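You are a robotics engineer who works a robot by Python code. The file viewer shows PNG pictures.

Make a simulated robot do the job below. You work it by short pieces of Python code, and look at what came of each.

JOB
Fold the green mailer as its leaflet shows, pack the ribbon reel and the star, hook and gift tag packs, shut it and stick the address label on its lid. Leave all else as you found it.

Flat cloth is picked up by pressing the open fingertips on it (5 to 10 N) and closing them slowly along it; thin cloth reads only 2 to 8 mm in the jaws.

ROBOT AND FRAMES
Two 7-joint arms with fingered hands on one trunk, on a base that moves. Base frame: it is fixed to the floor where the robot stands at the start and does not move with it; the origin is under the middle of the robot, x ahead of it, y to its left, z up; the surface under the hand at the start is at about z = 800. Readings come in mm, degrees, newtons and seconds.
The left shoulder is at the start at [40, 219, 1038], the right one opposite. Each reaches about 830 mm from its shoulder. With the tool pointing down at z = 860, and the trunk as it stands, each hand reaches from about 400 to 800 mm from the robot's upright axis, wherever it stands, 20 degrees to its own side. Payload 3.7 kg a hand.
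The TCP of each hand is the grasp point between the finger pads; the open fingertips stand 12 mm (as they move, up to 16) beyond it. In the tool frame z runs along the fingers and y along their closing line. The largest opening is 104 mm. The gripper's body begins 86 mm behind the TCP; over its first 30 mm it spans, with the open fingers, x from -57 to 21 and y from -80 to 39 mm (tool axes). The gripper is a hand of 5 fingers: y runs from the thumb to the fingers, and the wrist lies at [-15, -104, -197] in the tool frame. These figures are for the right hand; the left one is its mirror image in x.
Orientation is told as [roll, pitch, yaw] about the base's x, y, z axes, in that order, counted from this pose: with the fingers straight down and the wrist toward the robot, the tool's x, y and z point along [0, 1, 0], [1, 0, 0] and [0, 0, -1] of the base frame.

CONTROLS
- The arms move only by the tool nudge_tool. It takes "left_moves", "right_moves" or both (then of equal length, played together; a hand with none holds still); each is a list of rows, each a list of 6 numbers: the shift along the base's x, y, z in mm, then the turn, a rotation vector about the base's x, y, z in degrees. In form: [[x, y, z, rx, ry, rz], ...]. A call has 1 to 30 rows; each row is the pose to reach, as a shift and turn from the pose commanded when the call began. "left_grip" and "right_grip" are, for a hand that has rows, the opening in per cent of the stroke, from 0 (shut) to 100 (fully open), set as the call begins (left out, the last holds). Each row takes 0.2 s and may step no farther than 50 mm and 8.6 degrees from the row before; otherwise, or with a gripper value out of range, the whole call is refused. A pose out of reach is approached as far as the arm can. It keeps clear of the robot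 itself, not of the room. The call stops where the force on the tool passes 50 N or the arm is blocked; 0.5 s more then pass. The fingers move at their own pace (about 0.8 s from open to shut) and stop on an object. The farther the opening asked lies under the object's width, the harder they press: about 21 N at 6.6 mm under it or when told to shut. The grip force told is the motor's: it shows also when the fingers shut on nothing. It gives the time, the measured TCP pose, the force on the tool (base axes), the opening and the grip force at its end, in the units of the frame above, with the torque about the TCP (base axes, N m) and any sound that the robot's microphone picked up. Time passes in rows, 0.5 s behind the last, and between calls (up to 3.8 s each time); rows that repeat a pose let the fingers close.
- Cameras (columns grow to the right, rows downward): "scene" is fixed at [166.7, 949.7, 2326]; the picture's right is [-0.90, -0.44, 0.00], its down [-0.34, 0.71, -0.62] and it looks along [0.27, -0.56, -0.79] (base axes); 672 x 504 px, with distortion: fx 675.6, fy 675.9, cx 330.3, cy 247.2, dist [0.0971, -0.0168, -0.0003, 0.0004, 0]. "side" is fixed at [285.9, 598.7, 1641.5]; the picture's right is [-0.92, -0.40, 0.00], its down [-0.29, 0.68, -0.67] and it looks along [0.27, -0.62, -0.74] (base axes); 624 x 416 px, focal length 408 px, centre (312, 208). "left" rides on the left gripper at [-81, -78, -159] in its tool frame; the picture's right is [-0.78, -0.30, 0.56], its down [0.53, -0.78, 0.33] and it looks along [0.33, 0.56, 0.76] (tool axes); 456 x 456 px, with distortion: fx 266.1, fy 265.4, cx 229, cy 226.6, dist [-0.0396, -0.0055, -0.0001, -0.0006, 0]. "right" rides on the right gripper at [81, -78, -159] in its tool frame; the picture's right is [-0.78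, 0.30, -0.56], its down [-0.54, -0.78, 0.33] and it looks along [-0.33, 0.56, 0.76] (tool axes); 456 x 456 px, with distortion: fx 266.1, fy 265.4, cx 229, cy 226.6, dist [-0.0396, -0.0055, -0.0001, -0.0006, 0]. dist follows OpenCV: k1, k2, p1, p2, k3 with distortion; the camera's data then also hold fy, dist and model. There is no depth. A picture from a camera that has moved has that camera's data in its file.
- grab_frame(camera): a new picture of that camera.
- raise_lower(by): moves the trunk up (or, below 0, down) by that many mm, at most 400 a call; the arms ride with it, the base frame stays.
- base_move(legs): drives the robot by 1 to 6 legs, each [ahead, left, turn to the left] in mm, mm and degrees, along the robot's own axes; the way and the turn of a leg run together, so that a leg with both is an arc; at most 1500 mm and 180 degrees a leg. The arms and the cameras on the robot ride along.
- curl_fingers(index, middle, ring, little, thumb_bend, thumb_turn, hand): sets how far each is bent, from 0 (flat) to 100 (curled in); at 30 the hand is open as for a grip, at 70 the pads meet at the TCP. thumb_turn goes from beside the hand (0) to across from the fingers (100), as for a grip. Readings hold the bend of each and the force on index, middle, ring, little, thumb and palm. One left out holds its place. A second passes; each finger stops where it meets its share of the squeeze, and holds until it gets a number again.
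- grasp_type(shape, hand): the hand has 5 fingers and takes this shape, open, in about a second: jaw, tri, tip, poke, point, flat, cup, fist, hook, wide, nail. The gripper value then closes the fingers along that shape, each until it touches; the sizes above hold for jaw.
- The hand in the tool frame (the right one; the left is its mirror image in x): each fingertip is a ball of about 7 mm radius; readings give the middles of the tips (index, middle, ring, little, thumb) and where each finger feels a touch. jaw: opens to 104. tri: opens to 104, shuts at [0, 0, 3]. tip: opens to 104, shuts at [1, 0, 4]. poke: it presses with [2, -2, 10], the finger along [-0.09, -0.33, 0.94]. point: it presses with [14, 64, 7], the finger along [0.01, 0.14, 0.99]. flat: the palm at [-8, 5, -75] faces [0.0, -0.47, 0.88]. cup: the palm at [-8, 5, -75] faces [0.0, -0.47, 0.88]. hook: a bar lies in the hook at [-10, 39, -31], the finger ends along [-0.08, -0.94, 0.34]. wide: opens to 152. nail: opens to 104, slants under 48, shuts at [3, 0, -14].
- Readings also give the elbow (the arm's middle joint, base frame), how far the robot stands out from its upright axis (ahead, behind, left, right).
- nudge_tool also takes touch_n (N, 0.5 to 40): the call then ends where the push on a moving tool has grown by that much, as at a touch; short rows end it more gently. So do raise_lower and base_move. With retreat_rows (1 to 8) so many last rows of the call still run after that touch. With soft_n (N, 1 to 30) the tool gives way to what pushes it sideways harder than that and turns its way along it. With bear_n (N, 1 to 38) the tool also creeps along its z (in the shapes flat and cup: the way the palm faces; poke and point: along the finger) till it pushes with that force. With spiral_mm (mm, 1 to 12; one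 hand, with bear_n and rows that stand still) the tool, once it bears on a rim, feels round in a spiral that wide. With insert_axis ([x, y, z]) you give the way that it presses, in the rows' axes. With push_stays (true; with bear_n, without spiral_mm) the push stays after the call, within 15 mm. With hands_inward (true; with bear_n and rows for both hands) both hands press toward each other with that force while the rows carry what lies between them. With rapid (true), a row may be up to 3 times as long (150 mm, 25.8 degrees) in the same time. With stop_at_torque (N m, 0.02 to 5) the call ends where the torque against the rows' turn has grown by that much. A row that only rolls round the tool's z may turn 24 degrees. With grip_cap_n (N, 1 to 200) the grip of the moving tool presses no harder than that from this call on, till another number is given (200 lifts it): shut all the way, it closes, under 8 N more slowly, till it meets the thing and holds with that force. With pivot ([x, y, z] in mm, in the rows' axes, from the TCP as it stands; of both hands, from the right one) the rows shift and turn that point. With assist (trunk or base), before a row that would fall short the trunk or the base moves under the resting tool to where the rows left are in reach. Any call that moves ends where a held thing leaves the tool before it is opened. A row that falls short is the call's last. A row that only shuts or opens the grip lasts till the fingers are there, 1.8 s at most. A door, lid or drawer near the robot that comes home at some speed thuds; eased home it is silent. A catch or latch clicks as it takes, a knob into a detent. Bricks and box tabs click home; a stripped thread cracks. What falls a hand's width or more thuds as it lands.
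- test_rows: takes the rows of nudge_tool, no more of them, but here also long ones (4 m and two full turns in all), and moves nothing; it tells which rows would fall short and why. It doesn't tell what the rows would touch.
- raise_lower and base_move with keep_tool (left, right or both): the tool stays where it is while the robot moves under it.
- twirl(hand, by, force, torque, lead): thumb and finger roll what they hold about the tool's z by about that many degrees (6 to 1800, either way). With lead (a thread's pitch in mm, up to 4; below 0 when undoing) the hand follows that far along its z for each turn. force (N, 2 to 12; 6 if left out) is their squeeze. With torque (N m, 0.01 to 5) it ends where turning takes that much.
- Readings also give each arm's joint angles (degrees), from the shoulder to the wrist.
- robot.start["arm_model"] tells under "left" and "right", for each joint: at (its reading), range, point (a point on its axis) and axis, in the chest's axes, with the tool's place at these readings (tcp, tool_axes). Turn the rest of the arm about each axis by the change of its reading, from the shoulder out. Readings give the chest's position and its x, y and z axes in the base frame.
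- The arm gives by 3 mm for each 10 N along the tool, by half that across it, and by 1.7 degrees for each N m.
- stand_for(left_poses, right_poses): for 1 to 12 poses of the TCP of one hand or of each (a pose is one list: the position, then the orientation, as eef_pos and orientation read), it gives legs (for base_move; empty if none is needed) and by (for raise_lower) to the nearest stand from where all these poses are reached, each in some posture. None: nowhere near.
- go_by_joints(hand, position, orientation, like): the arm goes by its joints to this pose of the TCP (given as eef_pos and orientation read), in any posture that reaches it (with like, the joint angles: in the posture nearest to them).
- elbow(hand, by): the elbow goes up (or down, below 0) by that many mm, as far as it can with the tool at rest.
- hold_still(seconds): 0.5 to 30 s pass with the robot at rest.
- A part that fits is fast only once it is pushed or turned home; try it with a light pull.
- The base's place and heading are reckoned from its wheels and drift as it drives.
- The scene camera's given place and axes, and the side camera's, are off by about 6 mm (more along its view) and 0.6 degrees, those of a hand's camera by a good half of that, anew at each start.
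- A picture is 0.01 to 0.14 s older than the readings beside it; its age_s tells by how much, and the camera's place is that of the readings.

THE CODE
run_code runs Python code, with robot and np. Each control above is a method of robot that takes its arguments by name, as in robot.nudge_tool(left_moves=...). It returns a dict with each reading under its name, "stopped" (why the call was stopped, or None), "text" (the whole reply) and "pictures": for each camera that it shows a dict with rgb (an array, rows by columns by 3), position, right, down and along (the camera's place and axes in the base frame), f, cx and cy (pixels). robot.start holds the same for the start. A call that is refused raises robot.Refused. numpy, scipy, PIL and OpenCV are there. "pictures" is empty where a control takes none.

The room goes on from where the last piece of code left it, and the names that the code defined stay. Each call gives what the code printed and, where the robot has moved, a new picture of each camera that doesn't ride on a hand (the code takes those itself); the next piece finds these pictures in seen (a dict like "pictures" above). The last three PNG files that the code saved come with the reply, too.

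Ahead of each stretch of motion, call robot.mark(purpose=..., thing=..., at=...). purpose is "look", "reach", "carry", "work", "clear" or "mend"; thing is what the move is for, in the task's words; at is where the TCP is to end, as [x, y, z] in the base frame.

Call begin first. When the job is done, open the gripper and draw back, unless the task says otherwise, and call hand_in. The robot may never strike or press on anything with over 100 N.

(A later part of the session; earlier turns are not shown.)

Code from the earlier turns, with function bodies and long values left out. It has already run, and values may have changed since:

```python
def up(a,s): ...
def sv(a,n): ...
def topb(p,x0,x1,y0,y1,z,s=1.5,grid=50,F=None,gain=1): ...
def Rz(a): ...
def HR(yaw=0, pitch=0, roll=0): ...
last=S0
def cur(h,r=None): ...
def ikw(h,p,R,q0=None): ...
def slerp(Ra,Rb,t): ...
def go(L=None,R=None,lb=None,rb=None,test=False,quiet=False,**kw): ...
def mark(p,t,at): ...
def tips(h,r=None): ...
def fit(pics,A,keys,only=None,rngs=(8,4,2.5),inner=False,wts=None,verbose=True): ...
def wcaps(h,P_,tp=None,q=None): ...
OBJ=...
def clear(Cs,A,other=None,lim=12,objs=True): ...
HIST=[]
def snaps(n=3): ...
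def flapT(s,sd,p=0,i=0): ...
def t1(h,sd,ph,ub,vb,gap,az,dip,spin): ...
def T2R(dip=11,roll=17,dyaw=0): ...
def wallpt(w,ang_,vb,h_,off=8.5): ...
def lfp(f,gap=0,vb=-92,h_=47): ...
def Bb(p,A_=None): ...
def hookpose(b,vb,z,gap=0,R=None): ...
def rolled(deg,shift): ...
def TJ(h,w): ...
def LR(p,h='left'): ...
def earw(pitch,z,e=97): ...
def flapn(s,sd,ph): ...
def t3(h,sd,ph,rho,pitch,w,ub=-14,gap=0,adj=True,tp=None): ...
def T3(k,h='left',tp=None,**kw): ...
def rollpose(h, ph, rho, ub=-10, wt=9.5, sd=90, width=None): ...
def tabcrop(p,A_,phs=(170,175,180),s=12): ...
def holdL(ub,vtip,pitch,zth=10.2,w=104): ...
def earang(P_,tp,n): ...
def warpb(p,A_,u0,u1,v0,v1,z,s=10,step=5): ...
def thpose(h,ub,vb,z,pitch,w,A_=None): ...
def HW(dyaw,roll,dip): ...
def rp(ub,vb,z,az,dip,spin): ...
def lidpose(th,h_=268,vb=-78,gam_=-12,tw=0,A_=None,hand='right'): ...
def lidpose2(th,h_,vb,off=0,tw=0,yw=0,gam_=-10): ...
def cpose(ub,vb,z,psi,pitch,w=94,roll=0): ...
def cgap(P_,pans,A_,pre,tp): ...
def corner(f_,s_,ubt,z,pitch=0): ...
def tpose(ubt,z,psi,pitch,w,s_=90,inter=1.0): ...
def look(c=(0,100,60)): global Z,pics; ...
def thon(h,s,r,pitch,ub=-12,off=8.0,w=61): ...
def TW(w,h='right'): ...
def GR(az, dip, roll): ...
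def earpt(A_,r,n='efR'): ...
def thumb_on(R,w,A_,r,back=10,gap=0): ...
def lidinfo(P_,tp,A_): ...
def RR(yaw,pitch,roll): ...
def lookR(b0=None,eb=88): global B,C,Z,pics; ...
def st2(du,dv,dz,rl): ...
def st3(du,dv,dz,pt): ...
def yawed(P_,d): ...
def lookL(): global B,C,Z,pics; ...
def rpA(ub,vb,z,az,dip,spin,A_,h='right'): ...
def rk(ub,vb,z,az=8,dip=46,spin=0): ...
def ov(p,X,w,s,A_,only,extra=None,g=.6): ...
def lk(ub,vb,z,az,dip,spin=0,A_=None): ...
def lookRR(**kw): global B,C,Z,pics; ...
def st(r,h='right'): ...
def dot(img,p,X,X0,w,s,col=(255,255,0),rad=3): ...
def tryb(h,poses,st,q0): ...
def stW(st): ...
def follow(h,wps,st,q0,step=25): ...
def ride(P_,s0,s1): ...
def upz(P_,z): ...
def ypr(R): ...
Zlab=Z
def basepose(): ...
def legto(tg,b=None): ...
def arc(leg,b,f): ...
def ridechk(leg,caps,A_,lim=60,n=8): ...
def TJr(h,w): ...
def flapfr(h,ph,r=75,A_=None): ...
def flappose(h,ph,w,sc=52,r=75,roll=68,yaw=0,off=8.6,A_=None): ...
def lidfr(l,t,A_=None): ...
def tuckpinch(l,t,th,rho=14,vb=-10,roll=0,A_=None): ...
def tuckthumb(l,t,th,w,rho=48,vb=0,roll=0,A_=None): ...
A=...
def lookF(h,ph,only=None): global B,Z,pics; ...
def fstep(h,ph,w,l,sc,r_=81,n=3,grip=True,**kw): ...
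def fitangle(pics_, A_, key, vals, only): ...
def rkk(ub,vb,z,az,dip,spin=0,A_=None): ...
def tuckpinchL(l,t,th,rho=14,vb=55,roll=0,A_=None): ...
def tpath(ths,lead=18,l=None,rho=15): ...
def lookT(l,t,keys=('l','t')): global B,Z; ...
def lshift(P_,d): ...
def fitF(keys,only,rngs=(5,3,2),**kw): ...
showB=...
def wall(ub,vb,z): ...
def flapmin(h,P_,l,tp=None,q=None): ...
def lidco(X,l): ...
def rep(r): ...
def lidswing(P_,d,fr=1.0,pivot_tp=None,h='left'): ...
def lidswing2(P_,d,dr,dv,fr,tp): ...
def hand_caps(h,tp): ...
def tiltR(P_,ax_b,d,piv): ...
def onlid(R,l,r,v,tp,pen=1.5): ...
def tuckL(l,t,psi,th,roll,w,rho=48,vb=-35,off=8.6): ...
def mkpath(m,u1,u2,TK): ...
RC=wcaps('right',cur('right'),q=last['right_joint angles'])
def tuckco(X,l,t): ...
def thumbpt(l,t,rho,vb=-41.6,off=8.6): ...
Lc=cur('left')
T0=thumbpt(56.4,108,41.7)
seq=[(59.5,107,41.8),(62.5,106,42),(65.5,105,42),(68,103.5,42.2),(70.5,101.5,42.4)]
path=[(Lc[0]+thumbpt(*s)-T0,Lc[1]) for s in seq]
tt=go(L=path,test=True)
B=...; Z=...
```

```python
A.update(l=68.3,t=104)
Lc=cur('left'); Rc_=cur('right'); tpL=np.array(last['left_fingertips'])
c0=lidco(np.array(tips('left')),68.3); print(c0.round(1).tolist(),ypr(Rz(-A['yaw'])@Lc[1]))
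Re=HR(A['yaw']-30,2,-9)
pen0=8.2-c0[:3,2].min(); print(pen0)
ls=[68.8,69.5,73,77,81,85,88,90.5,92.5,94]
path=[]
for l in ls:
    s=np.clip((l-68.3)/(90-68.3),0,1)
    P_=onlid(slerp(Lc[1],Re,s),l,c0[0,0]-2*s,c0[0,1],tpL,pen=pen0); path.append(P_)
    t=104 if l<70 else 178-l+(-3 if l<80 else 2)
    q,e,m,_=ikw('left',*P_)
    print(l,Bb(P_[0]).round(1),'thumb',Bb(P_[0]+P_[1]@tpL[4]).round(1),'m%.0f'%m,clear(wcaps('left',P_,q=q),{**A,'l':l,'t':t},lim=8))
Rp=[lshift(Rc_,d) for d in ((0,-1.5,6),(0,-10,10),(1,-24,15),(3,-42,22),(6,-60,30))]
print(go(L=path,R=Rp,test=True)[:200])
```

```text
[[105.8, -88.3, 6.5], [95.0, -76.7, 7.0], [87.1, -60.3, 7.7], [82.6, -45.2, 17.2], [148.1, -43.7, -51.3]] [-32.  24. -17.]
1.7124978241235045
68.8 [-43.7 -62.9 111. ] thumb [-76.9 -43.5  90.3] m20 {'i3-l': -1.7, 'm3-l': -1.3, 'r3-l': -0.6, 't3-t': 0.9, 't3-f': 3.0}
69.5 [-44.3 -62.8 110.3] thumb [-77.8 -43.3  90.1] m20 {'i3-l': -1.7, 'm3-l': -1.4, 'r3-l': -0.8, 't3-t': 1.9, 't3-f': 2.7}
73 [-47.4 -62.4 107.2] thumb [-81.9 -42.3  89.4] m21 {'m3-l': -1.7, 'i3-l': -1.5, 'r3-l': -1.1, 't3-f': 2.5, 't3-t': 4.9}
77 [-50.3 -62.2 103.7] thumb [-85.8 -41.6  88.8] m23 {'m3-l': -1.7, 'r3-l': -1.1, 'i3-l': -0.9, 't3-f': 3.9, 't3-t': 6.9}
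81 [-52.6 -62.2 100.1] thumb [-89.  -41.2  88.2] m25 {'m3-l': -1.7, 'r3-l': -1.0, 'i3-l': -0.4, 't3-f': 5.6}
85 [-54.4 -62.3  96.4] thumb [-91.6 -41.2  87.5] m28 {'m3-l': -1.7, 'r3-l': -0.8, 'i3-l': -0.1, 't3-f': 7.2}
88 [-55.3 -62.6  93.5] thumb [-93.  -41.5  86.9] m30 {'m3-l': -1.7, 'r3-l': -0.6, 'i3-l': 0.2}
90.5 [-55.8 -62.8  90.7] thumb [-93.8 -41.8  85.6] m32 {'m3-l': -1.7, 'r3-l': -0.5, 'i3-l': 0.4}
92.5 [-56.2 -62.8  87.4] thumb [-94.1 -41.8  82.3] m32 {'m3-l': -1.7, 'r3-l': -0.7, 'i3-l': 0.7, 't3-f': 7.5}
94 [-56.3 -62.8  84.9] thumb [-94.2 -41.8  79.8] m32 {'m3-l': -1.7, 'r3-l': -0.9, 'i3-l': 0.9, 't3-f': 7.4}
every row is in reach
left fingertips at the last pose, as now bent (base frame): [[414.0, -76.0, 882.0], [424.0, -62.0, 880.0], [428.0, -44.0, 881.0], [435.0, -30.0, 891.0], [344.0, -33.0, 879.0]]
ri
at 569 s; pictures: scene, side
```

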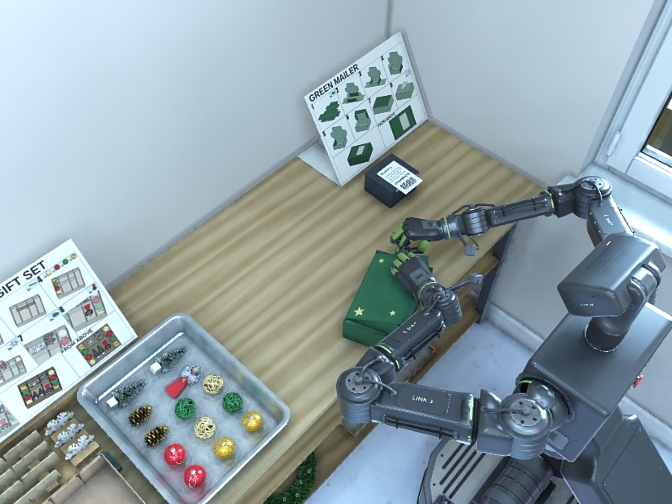

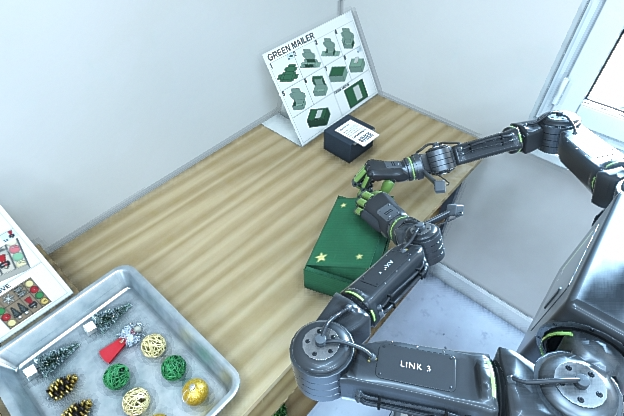

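```python
mark('work','green mailer: press the lid shut',path[-2][0])
r=go(L=path[:7],R=Rp,quiet=True)
rep(r); print(r['left_gripper_width'],r['left_touch'],[Bb(t).round(1).tolist() for t in tips('left')], r.get('sound'), [l for l in r['text'].split('\n') if 'sound' in l or 'click' in l])
Z=snaps(4)
B=fit([Z['left'],Z['right']],{**A,'l':86,'t':90},['du','dv','yaw','l'],rngs=(8,5,3,2),only=['base','f','l'])
B2=fitF(['du','dv','yaw'],['base','b','l'],l=B['l'],t=90,rngs=(6,4,3,2))
showB({**B,'dR':90})
```

```text
570.2 stopped in row 5 (left hand): the held thing left the tool; the commanded pose is now the measured one L [-46.7 -60.6 105.2] [0.1, 0.0, 0.1, 0.0, 0.0, 0.0] [-0.4  0.9  0.3] | anchor [  29.1 -153.7   92.6] [0.4 0.  0.2] 0.0
Traceback (most recent call last):
  File "code367", line 3, in <module>
    rep(r); print(r['left_gripper_width'],r['left_touch'],[Bb(t).round(1).tolist() for t in tips('left')], r.get('sound'), [l for l in r['text'].split('\n') if 'sound' in l or 'click' in l])
                                          ~^^^^^^^^^^^^^^
KeyError: 'left_touch'
at 570 s; pictures: scene, side
```

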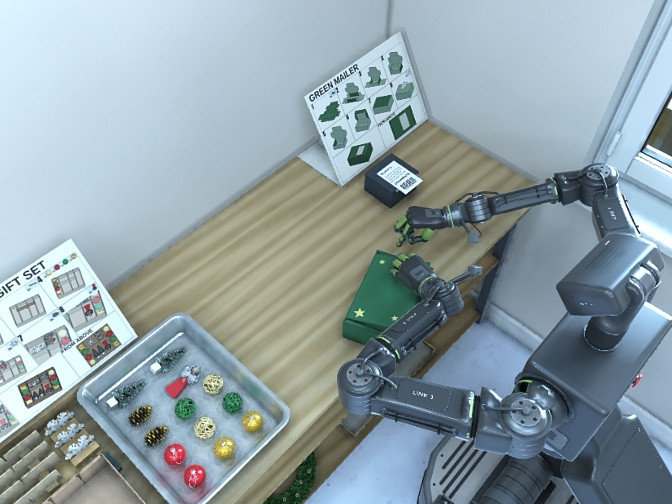

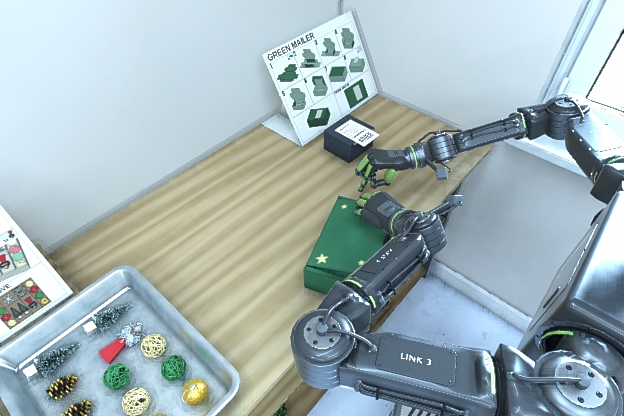

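```python
print([Bb(t).round(1).tolist() for t in tips('left')], [l for l in r['text'].split('\n') if 'sound' in l or 'click' in l])
Z=snaps(4)
B=fit([Z['left'],Z['right']],{**A,'l':75,'t':95},['du','dv','yaw','l','t'],rngs=(8,5,3,2),only=['base','f','l','t'])
B2=fitF(['du','dv','yaw'],['base','b','l'],l=B['l'],t=90,rngs=(6,4,3,2))
showB({**B,'dR':90})
```

```text
[[-16.5, -86.6, 115.8], [-5.8, -74.2, 111.5], [5.1, -61.2, 111.7], [10.7, -44.8, 119.4], [-81.9, -39.7, 88.8]] []
fit {'du': (-147.5, 0.8), 'dv': (-66.8, 0.9), 'yaw': (20.7, 0.6), 'l': (74.2, 0.3), 't': (77.0, 1.0)} n [11, 18] med 0.16
fit {'du': (-140.8, 0.3), 'dv': (-64.0, 0.7), 'yaw': (20.6, 0.2)} n [47, 46] med 0.0
at 570 s; pictures: a.png, b.png
```

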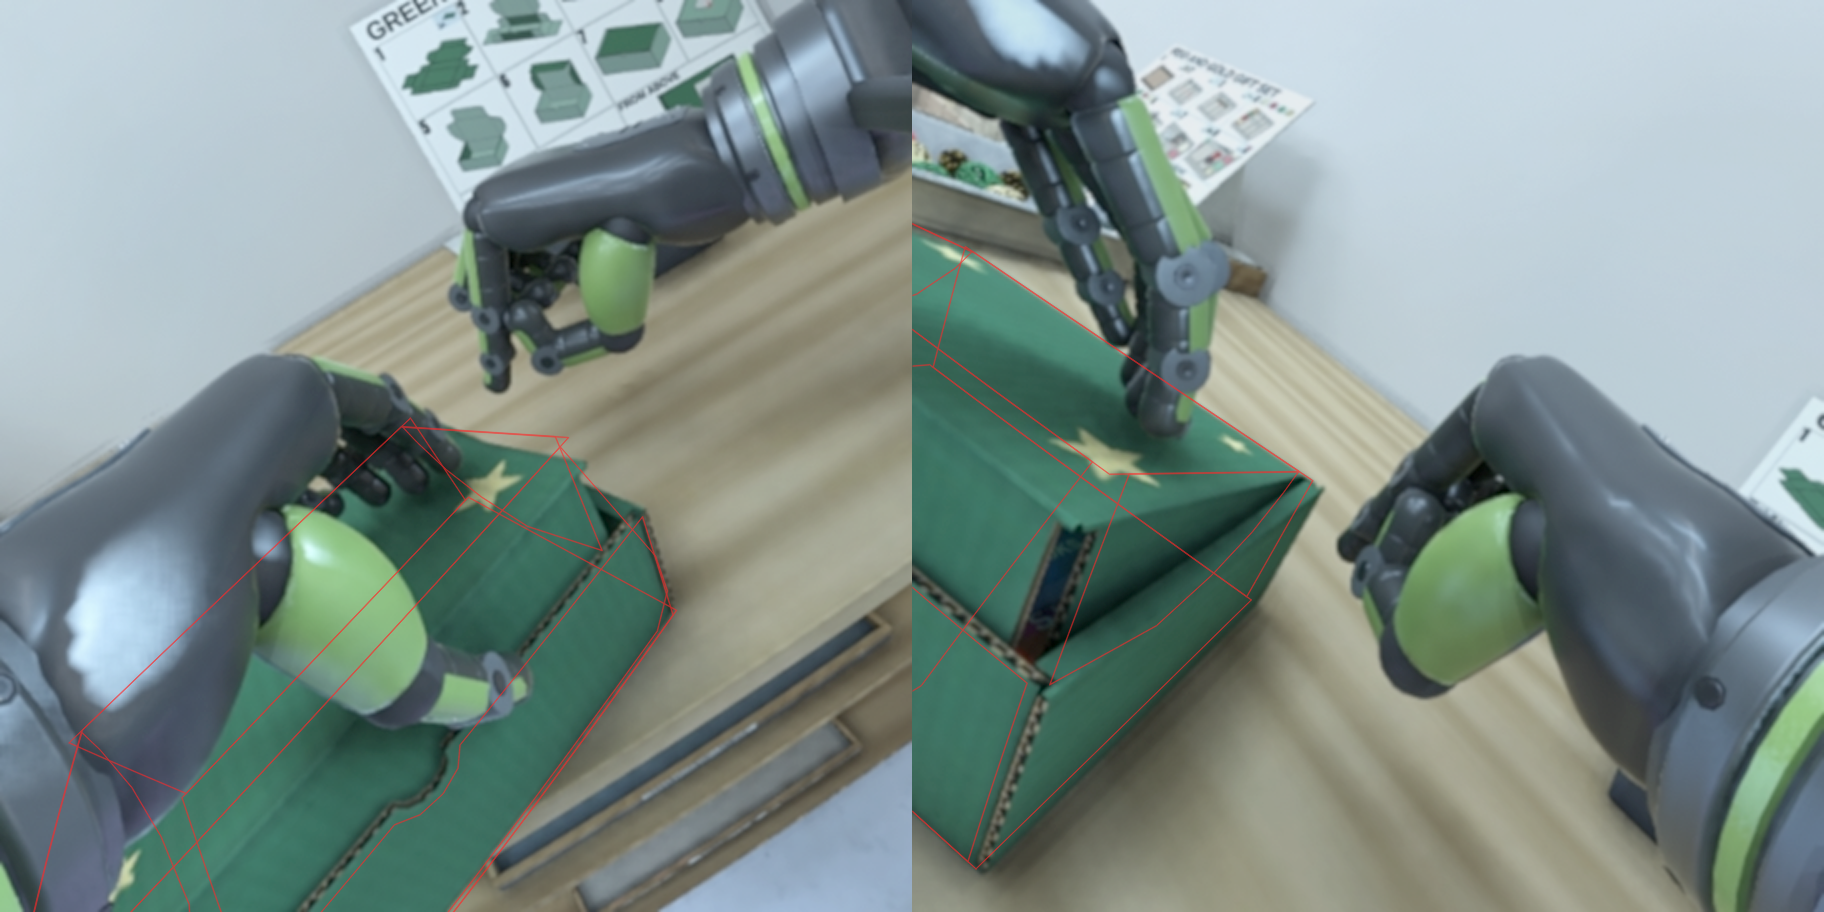

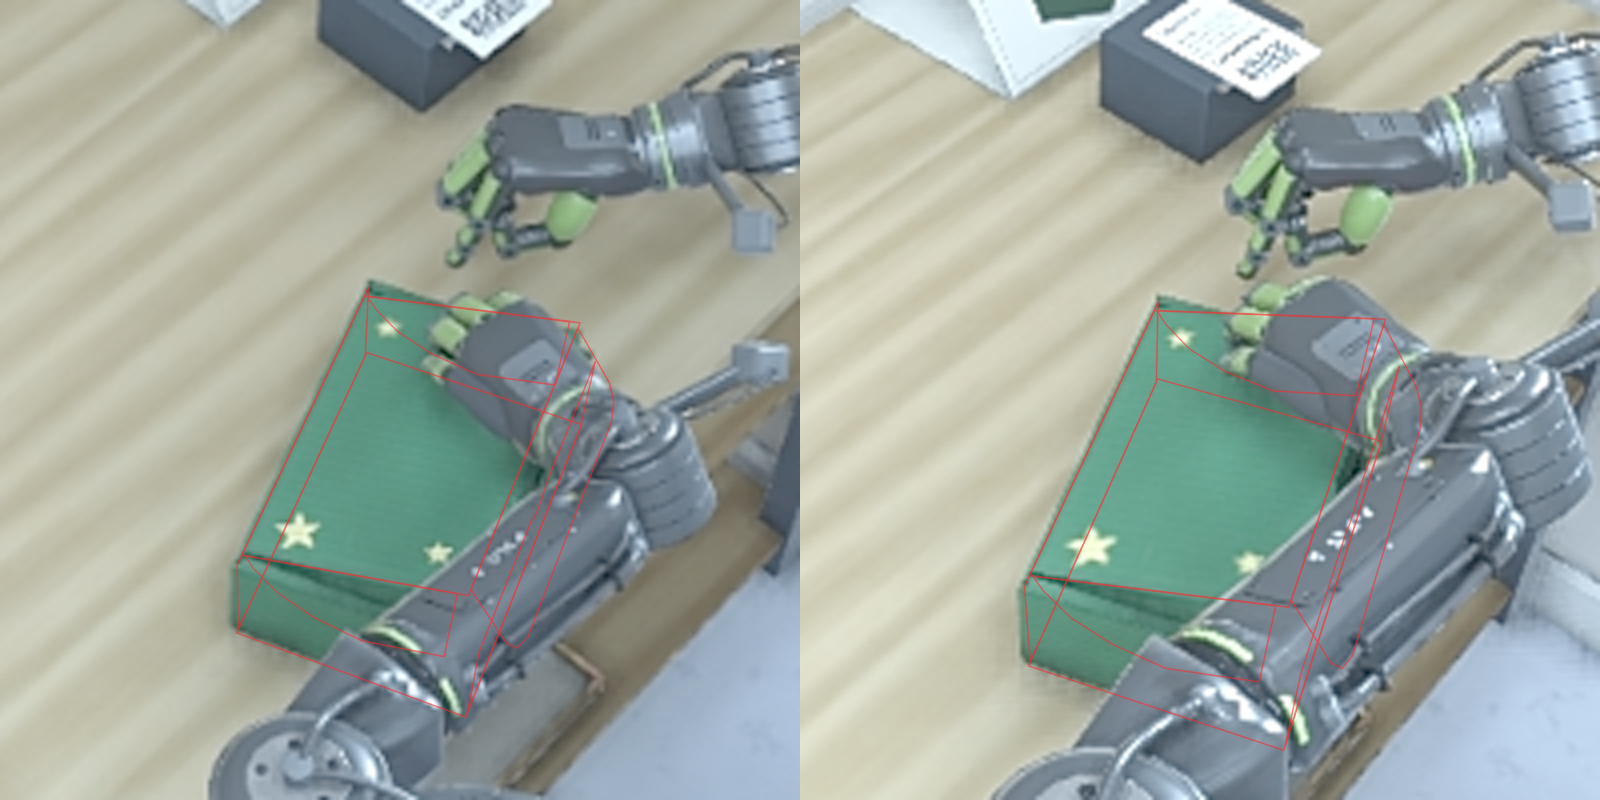

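```python
A.update(du=-145.2,dv=-67.5,yaw=20.6,l=79,t=90,dR=88,dL=88)
Lc=cur('left'); tpL=np.array(last['left_fingertips']); c0=lidco(np.array(tips('left')),79); print(c0.round(1).tolist(),ypr(Rz(-A['yaw'])@Lc[1]))
ls=[80,84,87.5,90,92,93.5,95]
path=[]
for l in ls:
    s=np.clip((l-76)/(90-76),0,1)
    P_=onlid(slerp(Lc[1],Re,s),l,c0[0,0]+1*s,c0[0,1],tpL,pen=1.5); path.append(P_)
    print(l,Bb(P_[0]).round(1),'thumb',Bb(P_[0]+P_[1]@tpL[4]).round(1),clear(wcaps('left',P_),{**A,'l':l,'t':178-l},lim=8))
tt=go(L=path,test=True); print(tt[:30])
if tt.startswith('every row'):
    r=go(L=path,quiet=True,touch_n=9)
    rep(r); print([Bb(t).round(1).tolist() for t in tips('left')], [l for l in r['text'].split('\n') if 'sound' in l or 'click' in l])
    Z=snaps(4)
    B2=fitF(['du','dv','yaw'],['base','b'],l=91,t=88,rngs=(6,4,3,2))
    showB({**B2,'l':91.7,'t':88,'dR':90})
```

```text
[[102.5, -87.0, 15.0], [91.2, -74.6, 13.1], [80.6, -61.6, 15.7], [76.8, -45.1, 24.5], [160.5, -40.3, -25.8]] [-32.  18. -15.]
80 [-50.  -61.  100.6] thumb [-86.3 -39.7  87.6] {'m3-l': -1.5, 'i3-l': 0.3, 'r3-l': 1.2, 't3-f': 3.2, 't3-t': 7.6}
84 [-52.6 -61.1  97.6] thumb [-89.9 -39.5  87.9] {'m3-l': -1.5, 'r3-l': 0.7, 'i3-l': 0.8, 't3-f': 6.0}
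87.5 [-54.5 -61.4  94.7] thumb [-92.4 -39.8  88. ] {'m3-l': -1.5, 'r3-l': 0.3, 'i3-l': 1.1}
90 [-55.5 -61.7  92.5] thumb [-93.8 -40.2  88. ] {'m3-l': -1.5, 'r3-l': 0.1, 'i3-l': 1.3}
92 [-55.9 -61.7  89.3] thumb [-94.1 -40.2  84.7] {'m3-l': -1.5, 'r3-l': -0.3, 'i3-l': 1.6}
93.5 [-56.1 -61.7  86.8] thumb [-94.4 -40.2  82.3] {'m3-l': -1.5, 'r3-l': -0.5, 'i3-l': 1.9, 't3-f': 7.8}
95 [-56.3 -61.7  84.3] thumb [-94.5 -40.2  79.8] {'m3-l': -1.5, 'r3-l': -0.8, 'i3-l': 2.1, 't3-f': 7.7}
every row is in reach
left fin
571.9 None L [-54.9 -62.6  89.1] [0.1, 8.2, 0.0, 0.0, 0.0, 0.0] [2.1 0.7 8.5] | anchor [  29.1 -152.4   91.6] [-0.5  0.3 -0.1] 0.1
[[-22.4, -88.0, 88.3], [-13.1, -74.2, 85.3], [-4.0, -60.4, 87.2], [3.2, -46.2, 97.5], [-93.1, -41.2, 84.0]] []
fit {'du': (-141.1, 0.5), 'dv': (-63.3, 1.2), 'yaw': (20.6, 0.2)} n [25, 21] med 0.01
at 572 s; pictures: scene, side, a.png, b.png
```

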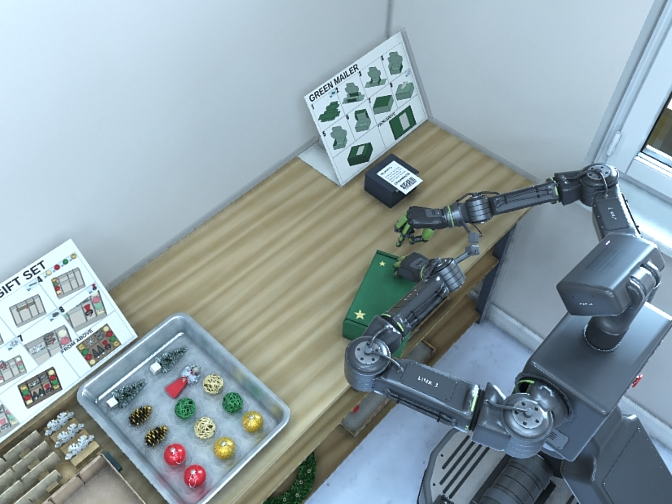

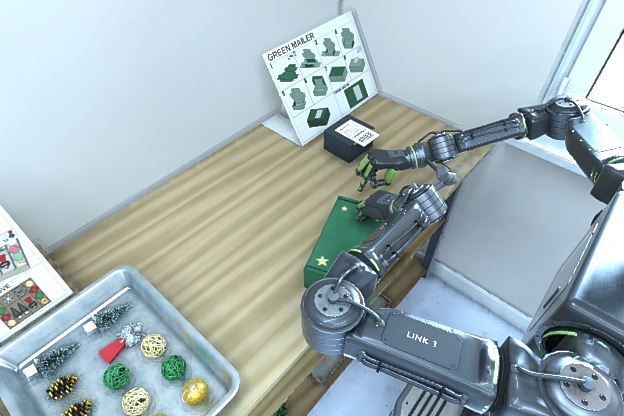

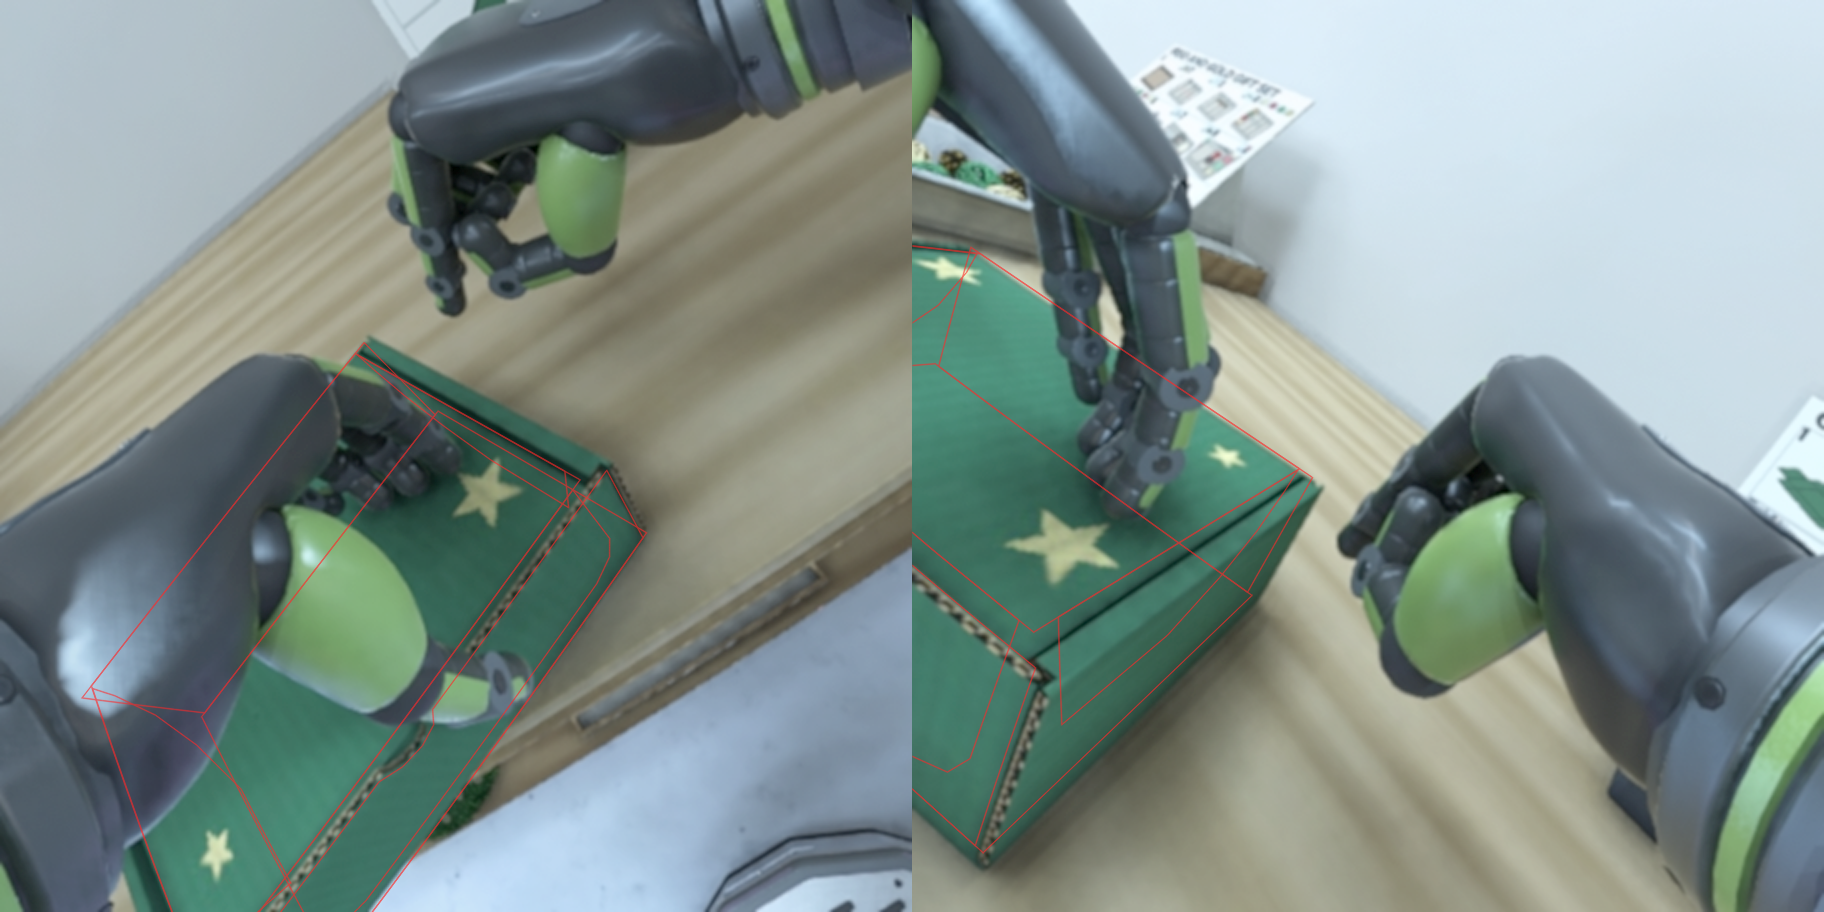

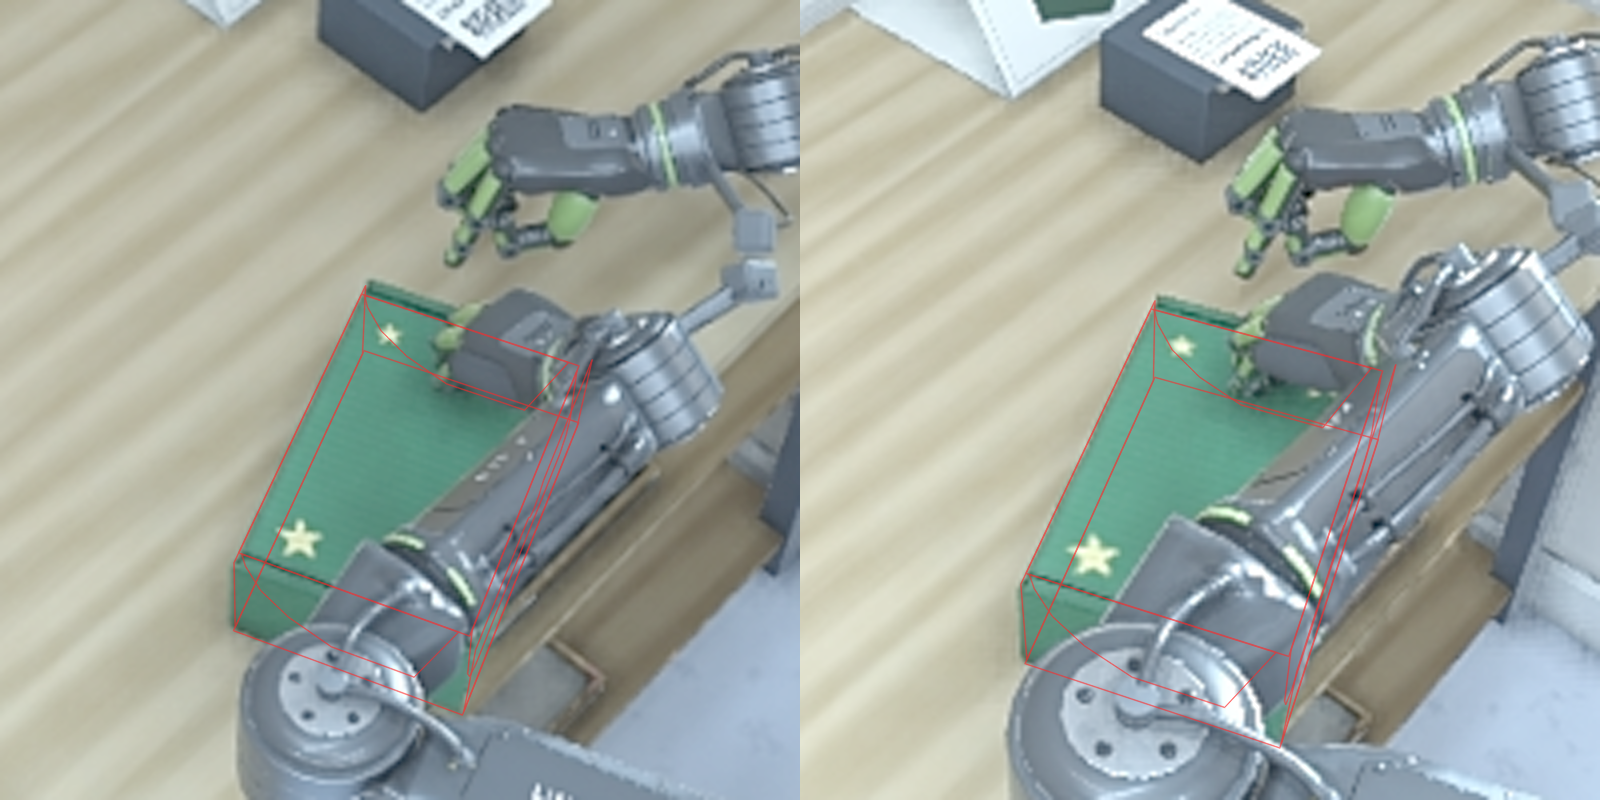

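```python
A.update(du=-145.1,dv=-67,yaw=20.6,l=93,t=87)
print([round(h[0],1) for h in HIST if h[0]>380])
Hh=[h for h in HIST if abs(h[0]-444.6)<.2][-1][1]
print(Hh.keys(), Zlab.keys() if isinstance(Zlab,dict) else type(Zlab))
sv(np.hstack([up(Hh['right']['rgb'],2),up(Zlab['right']['rgb'],2)]),'a.png')
```

```text
[380.4, 382.3, 384.8, 387.1, 387.1, 392.1, 397.5, 399.6, 401.7, 405.2, 407.4, 407.4, 410.1, 413.1, 413.1, 415.0, 415.0, 418.1, 420.4, 420.4, 428.8, 444.6, 462.9, 474.4, 485.2, 489.6, 492.1, 497.9, 504.6, 509.0, 513.2, 513.2, 520.7, 525.2, 529.9, 531.8, 536.5, 539.4, 540.7, 543.7, 543.7, 544.8, 546.7, 549.0, 551.3, 551.3, 553.0, 553.0, 554.5, 556.5, 558.2, 560.1, 562.2, 562.2, 565.0, 565.0, 566.3, 568.3, 570.2, 571.9]
dict_keys(['left', 'right', 'scene', 'side']) dict_keys(['left', 'right', 'scene', 'side'])
at 572 s; pictures: a.png
```

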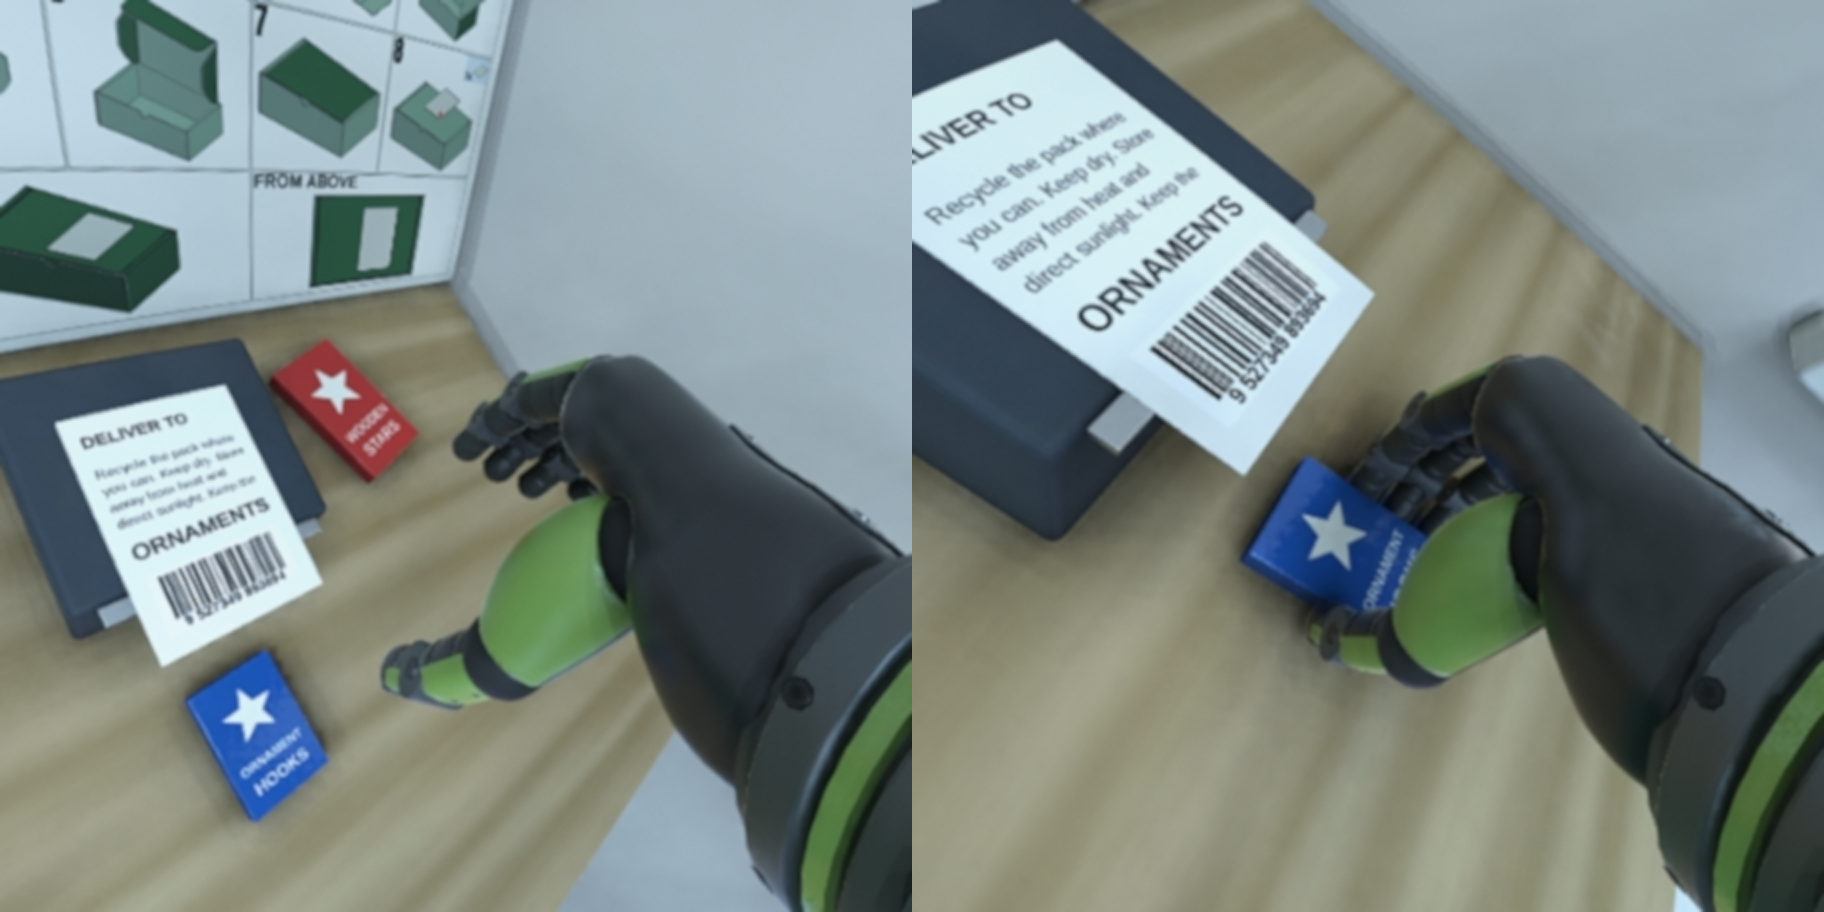

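```python
im=Hh['right']['rgb']
a=up(im[10:95,185:260],10); b=up(im[80:165,120:245],10)
sv(np.hstack([a,b[:,:1100]]),'a.png')
c=up(im[85:165,0:110],10); sv(c,'b.png')
```

```text
at 572 s; pictures: a.png, b.png
```

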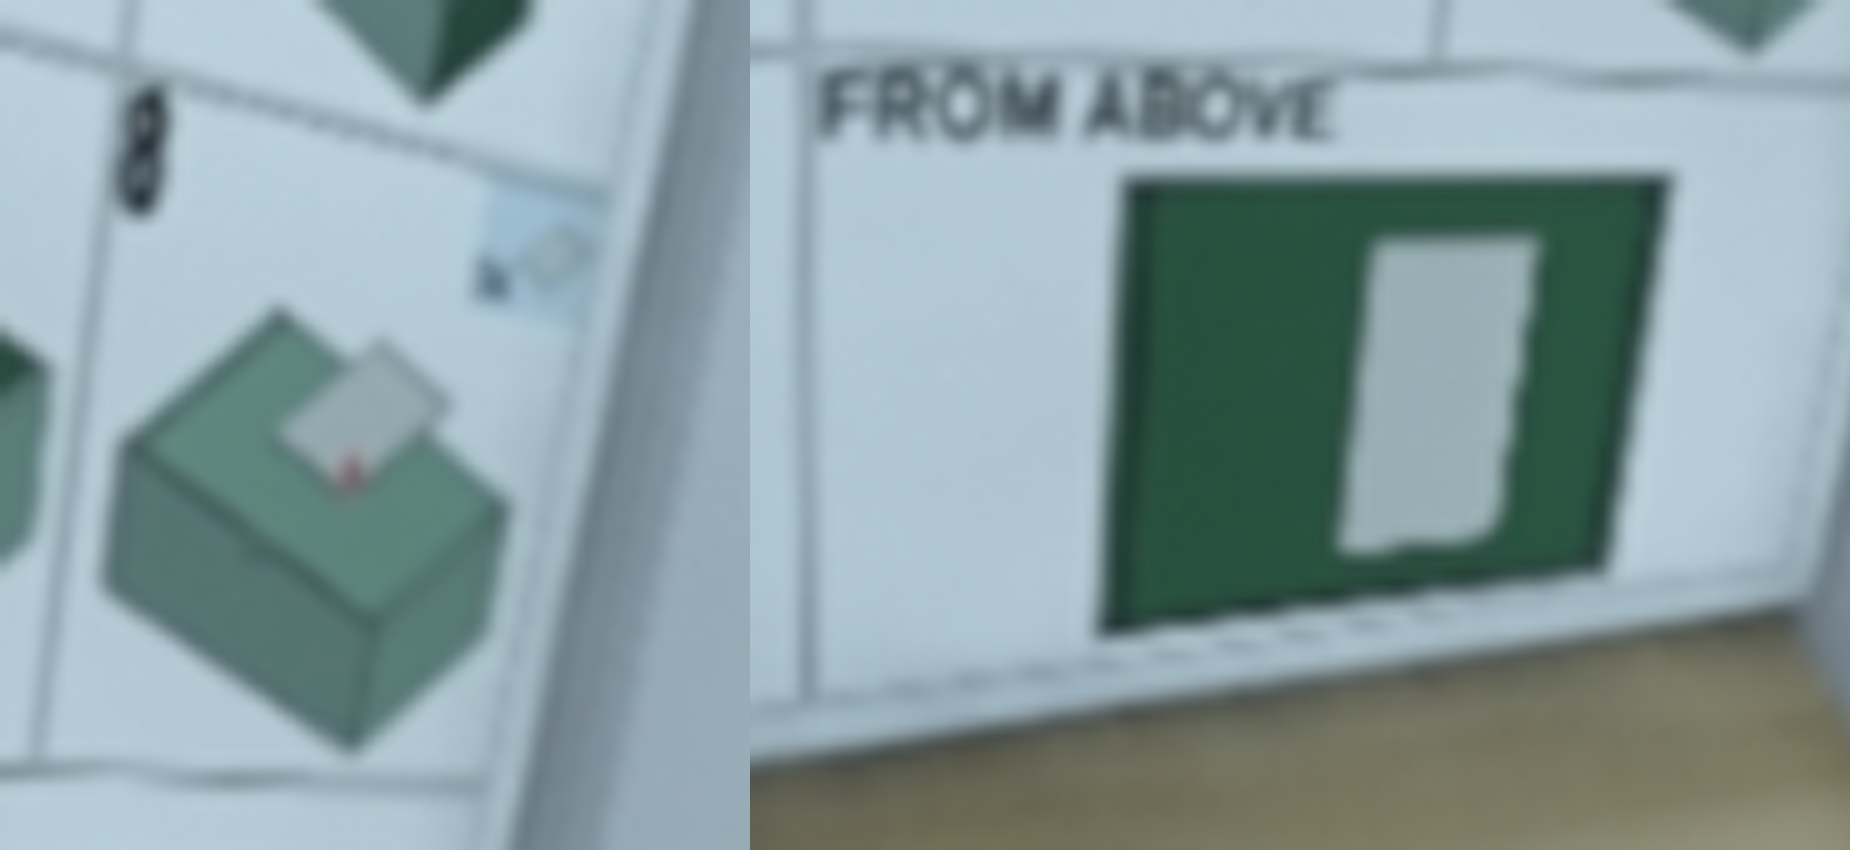

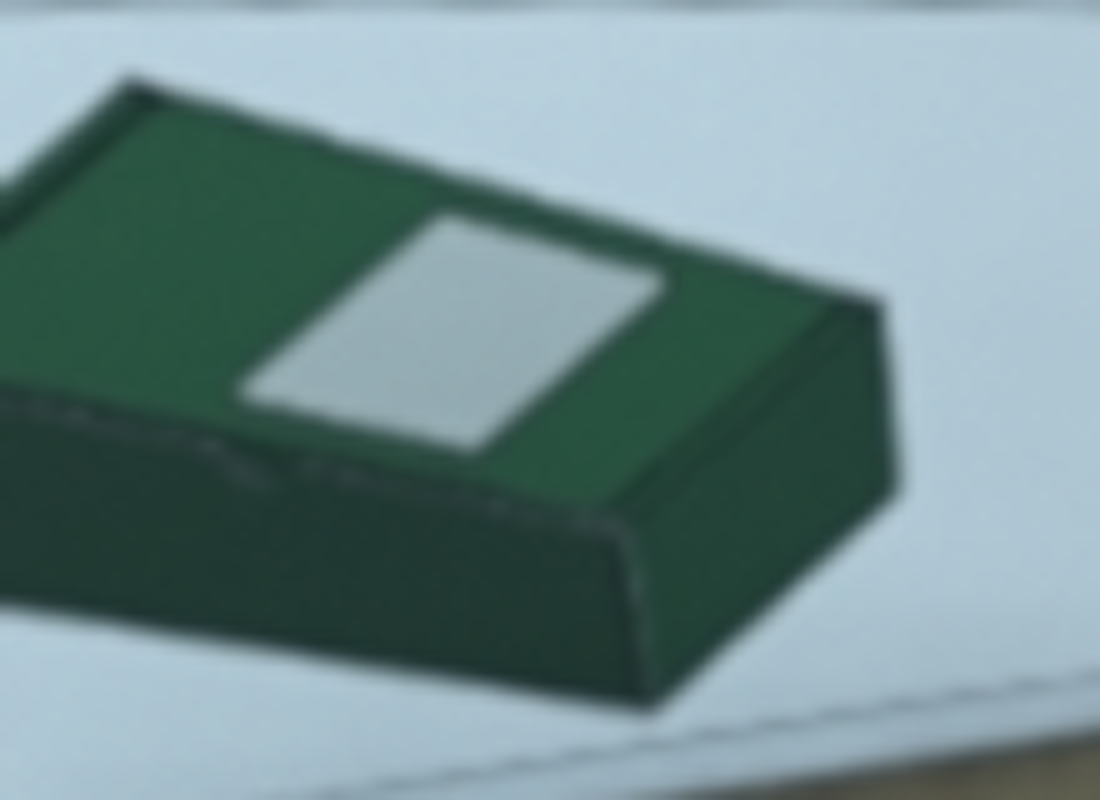

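```python
print(OBJ)
H562=[h for h in HIST if abs(h[0]-562.2)<.2][-1][1]
ims=[topb(p,20,210,-480,-320,876,4,20) for p in (H562['left'],Zlab['right'],H562['side'])]
print([i.shape for i in ims]); sv(np.hstack(ims),'a.png')
```

```text
{'disp': ([85, -465, 0], [195, -340, 76]), 'tray': ([-172, 320, 0], [245, 680, 58]), 'table': ([-209.5, -750, -150], [460, 1200, 0]), 'leaflet': ([255, -740, 0], [460, -300, 60]), 'label': ([48, -443, 72], [166, -359, 78])}
[(760, 640, 3), (760, 640, 3), (760, 640, 3)]
at 572 s; pictures: a.png
```

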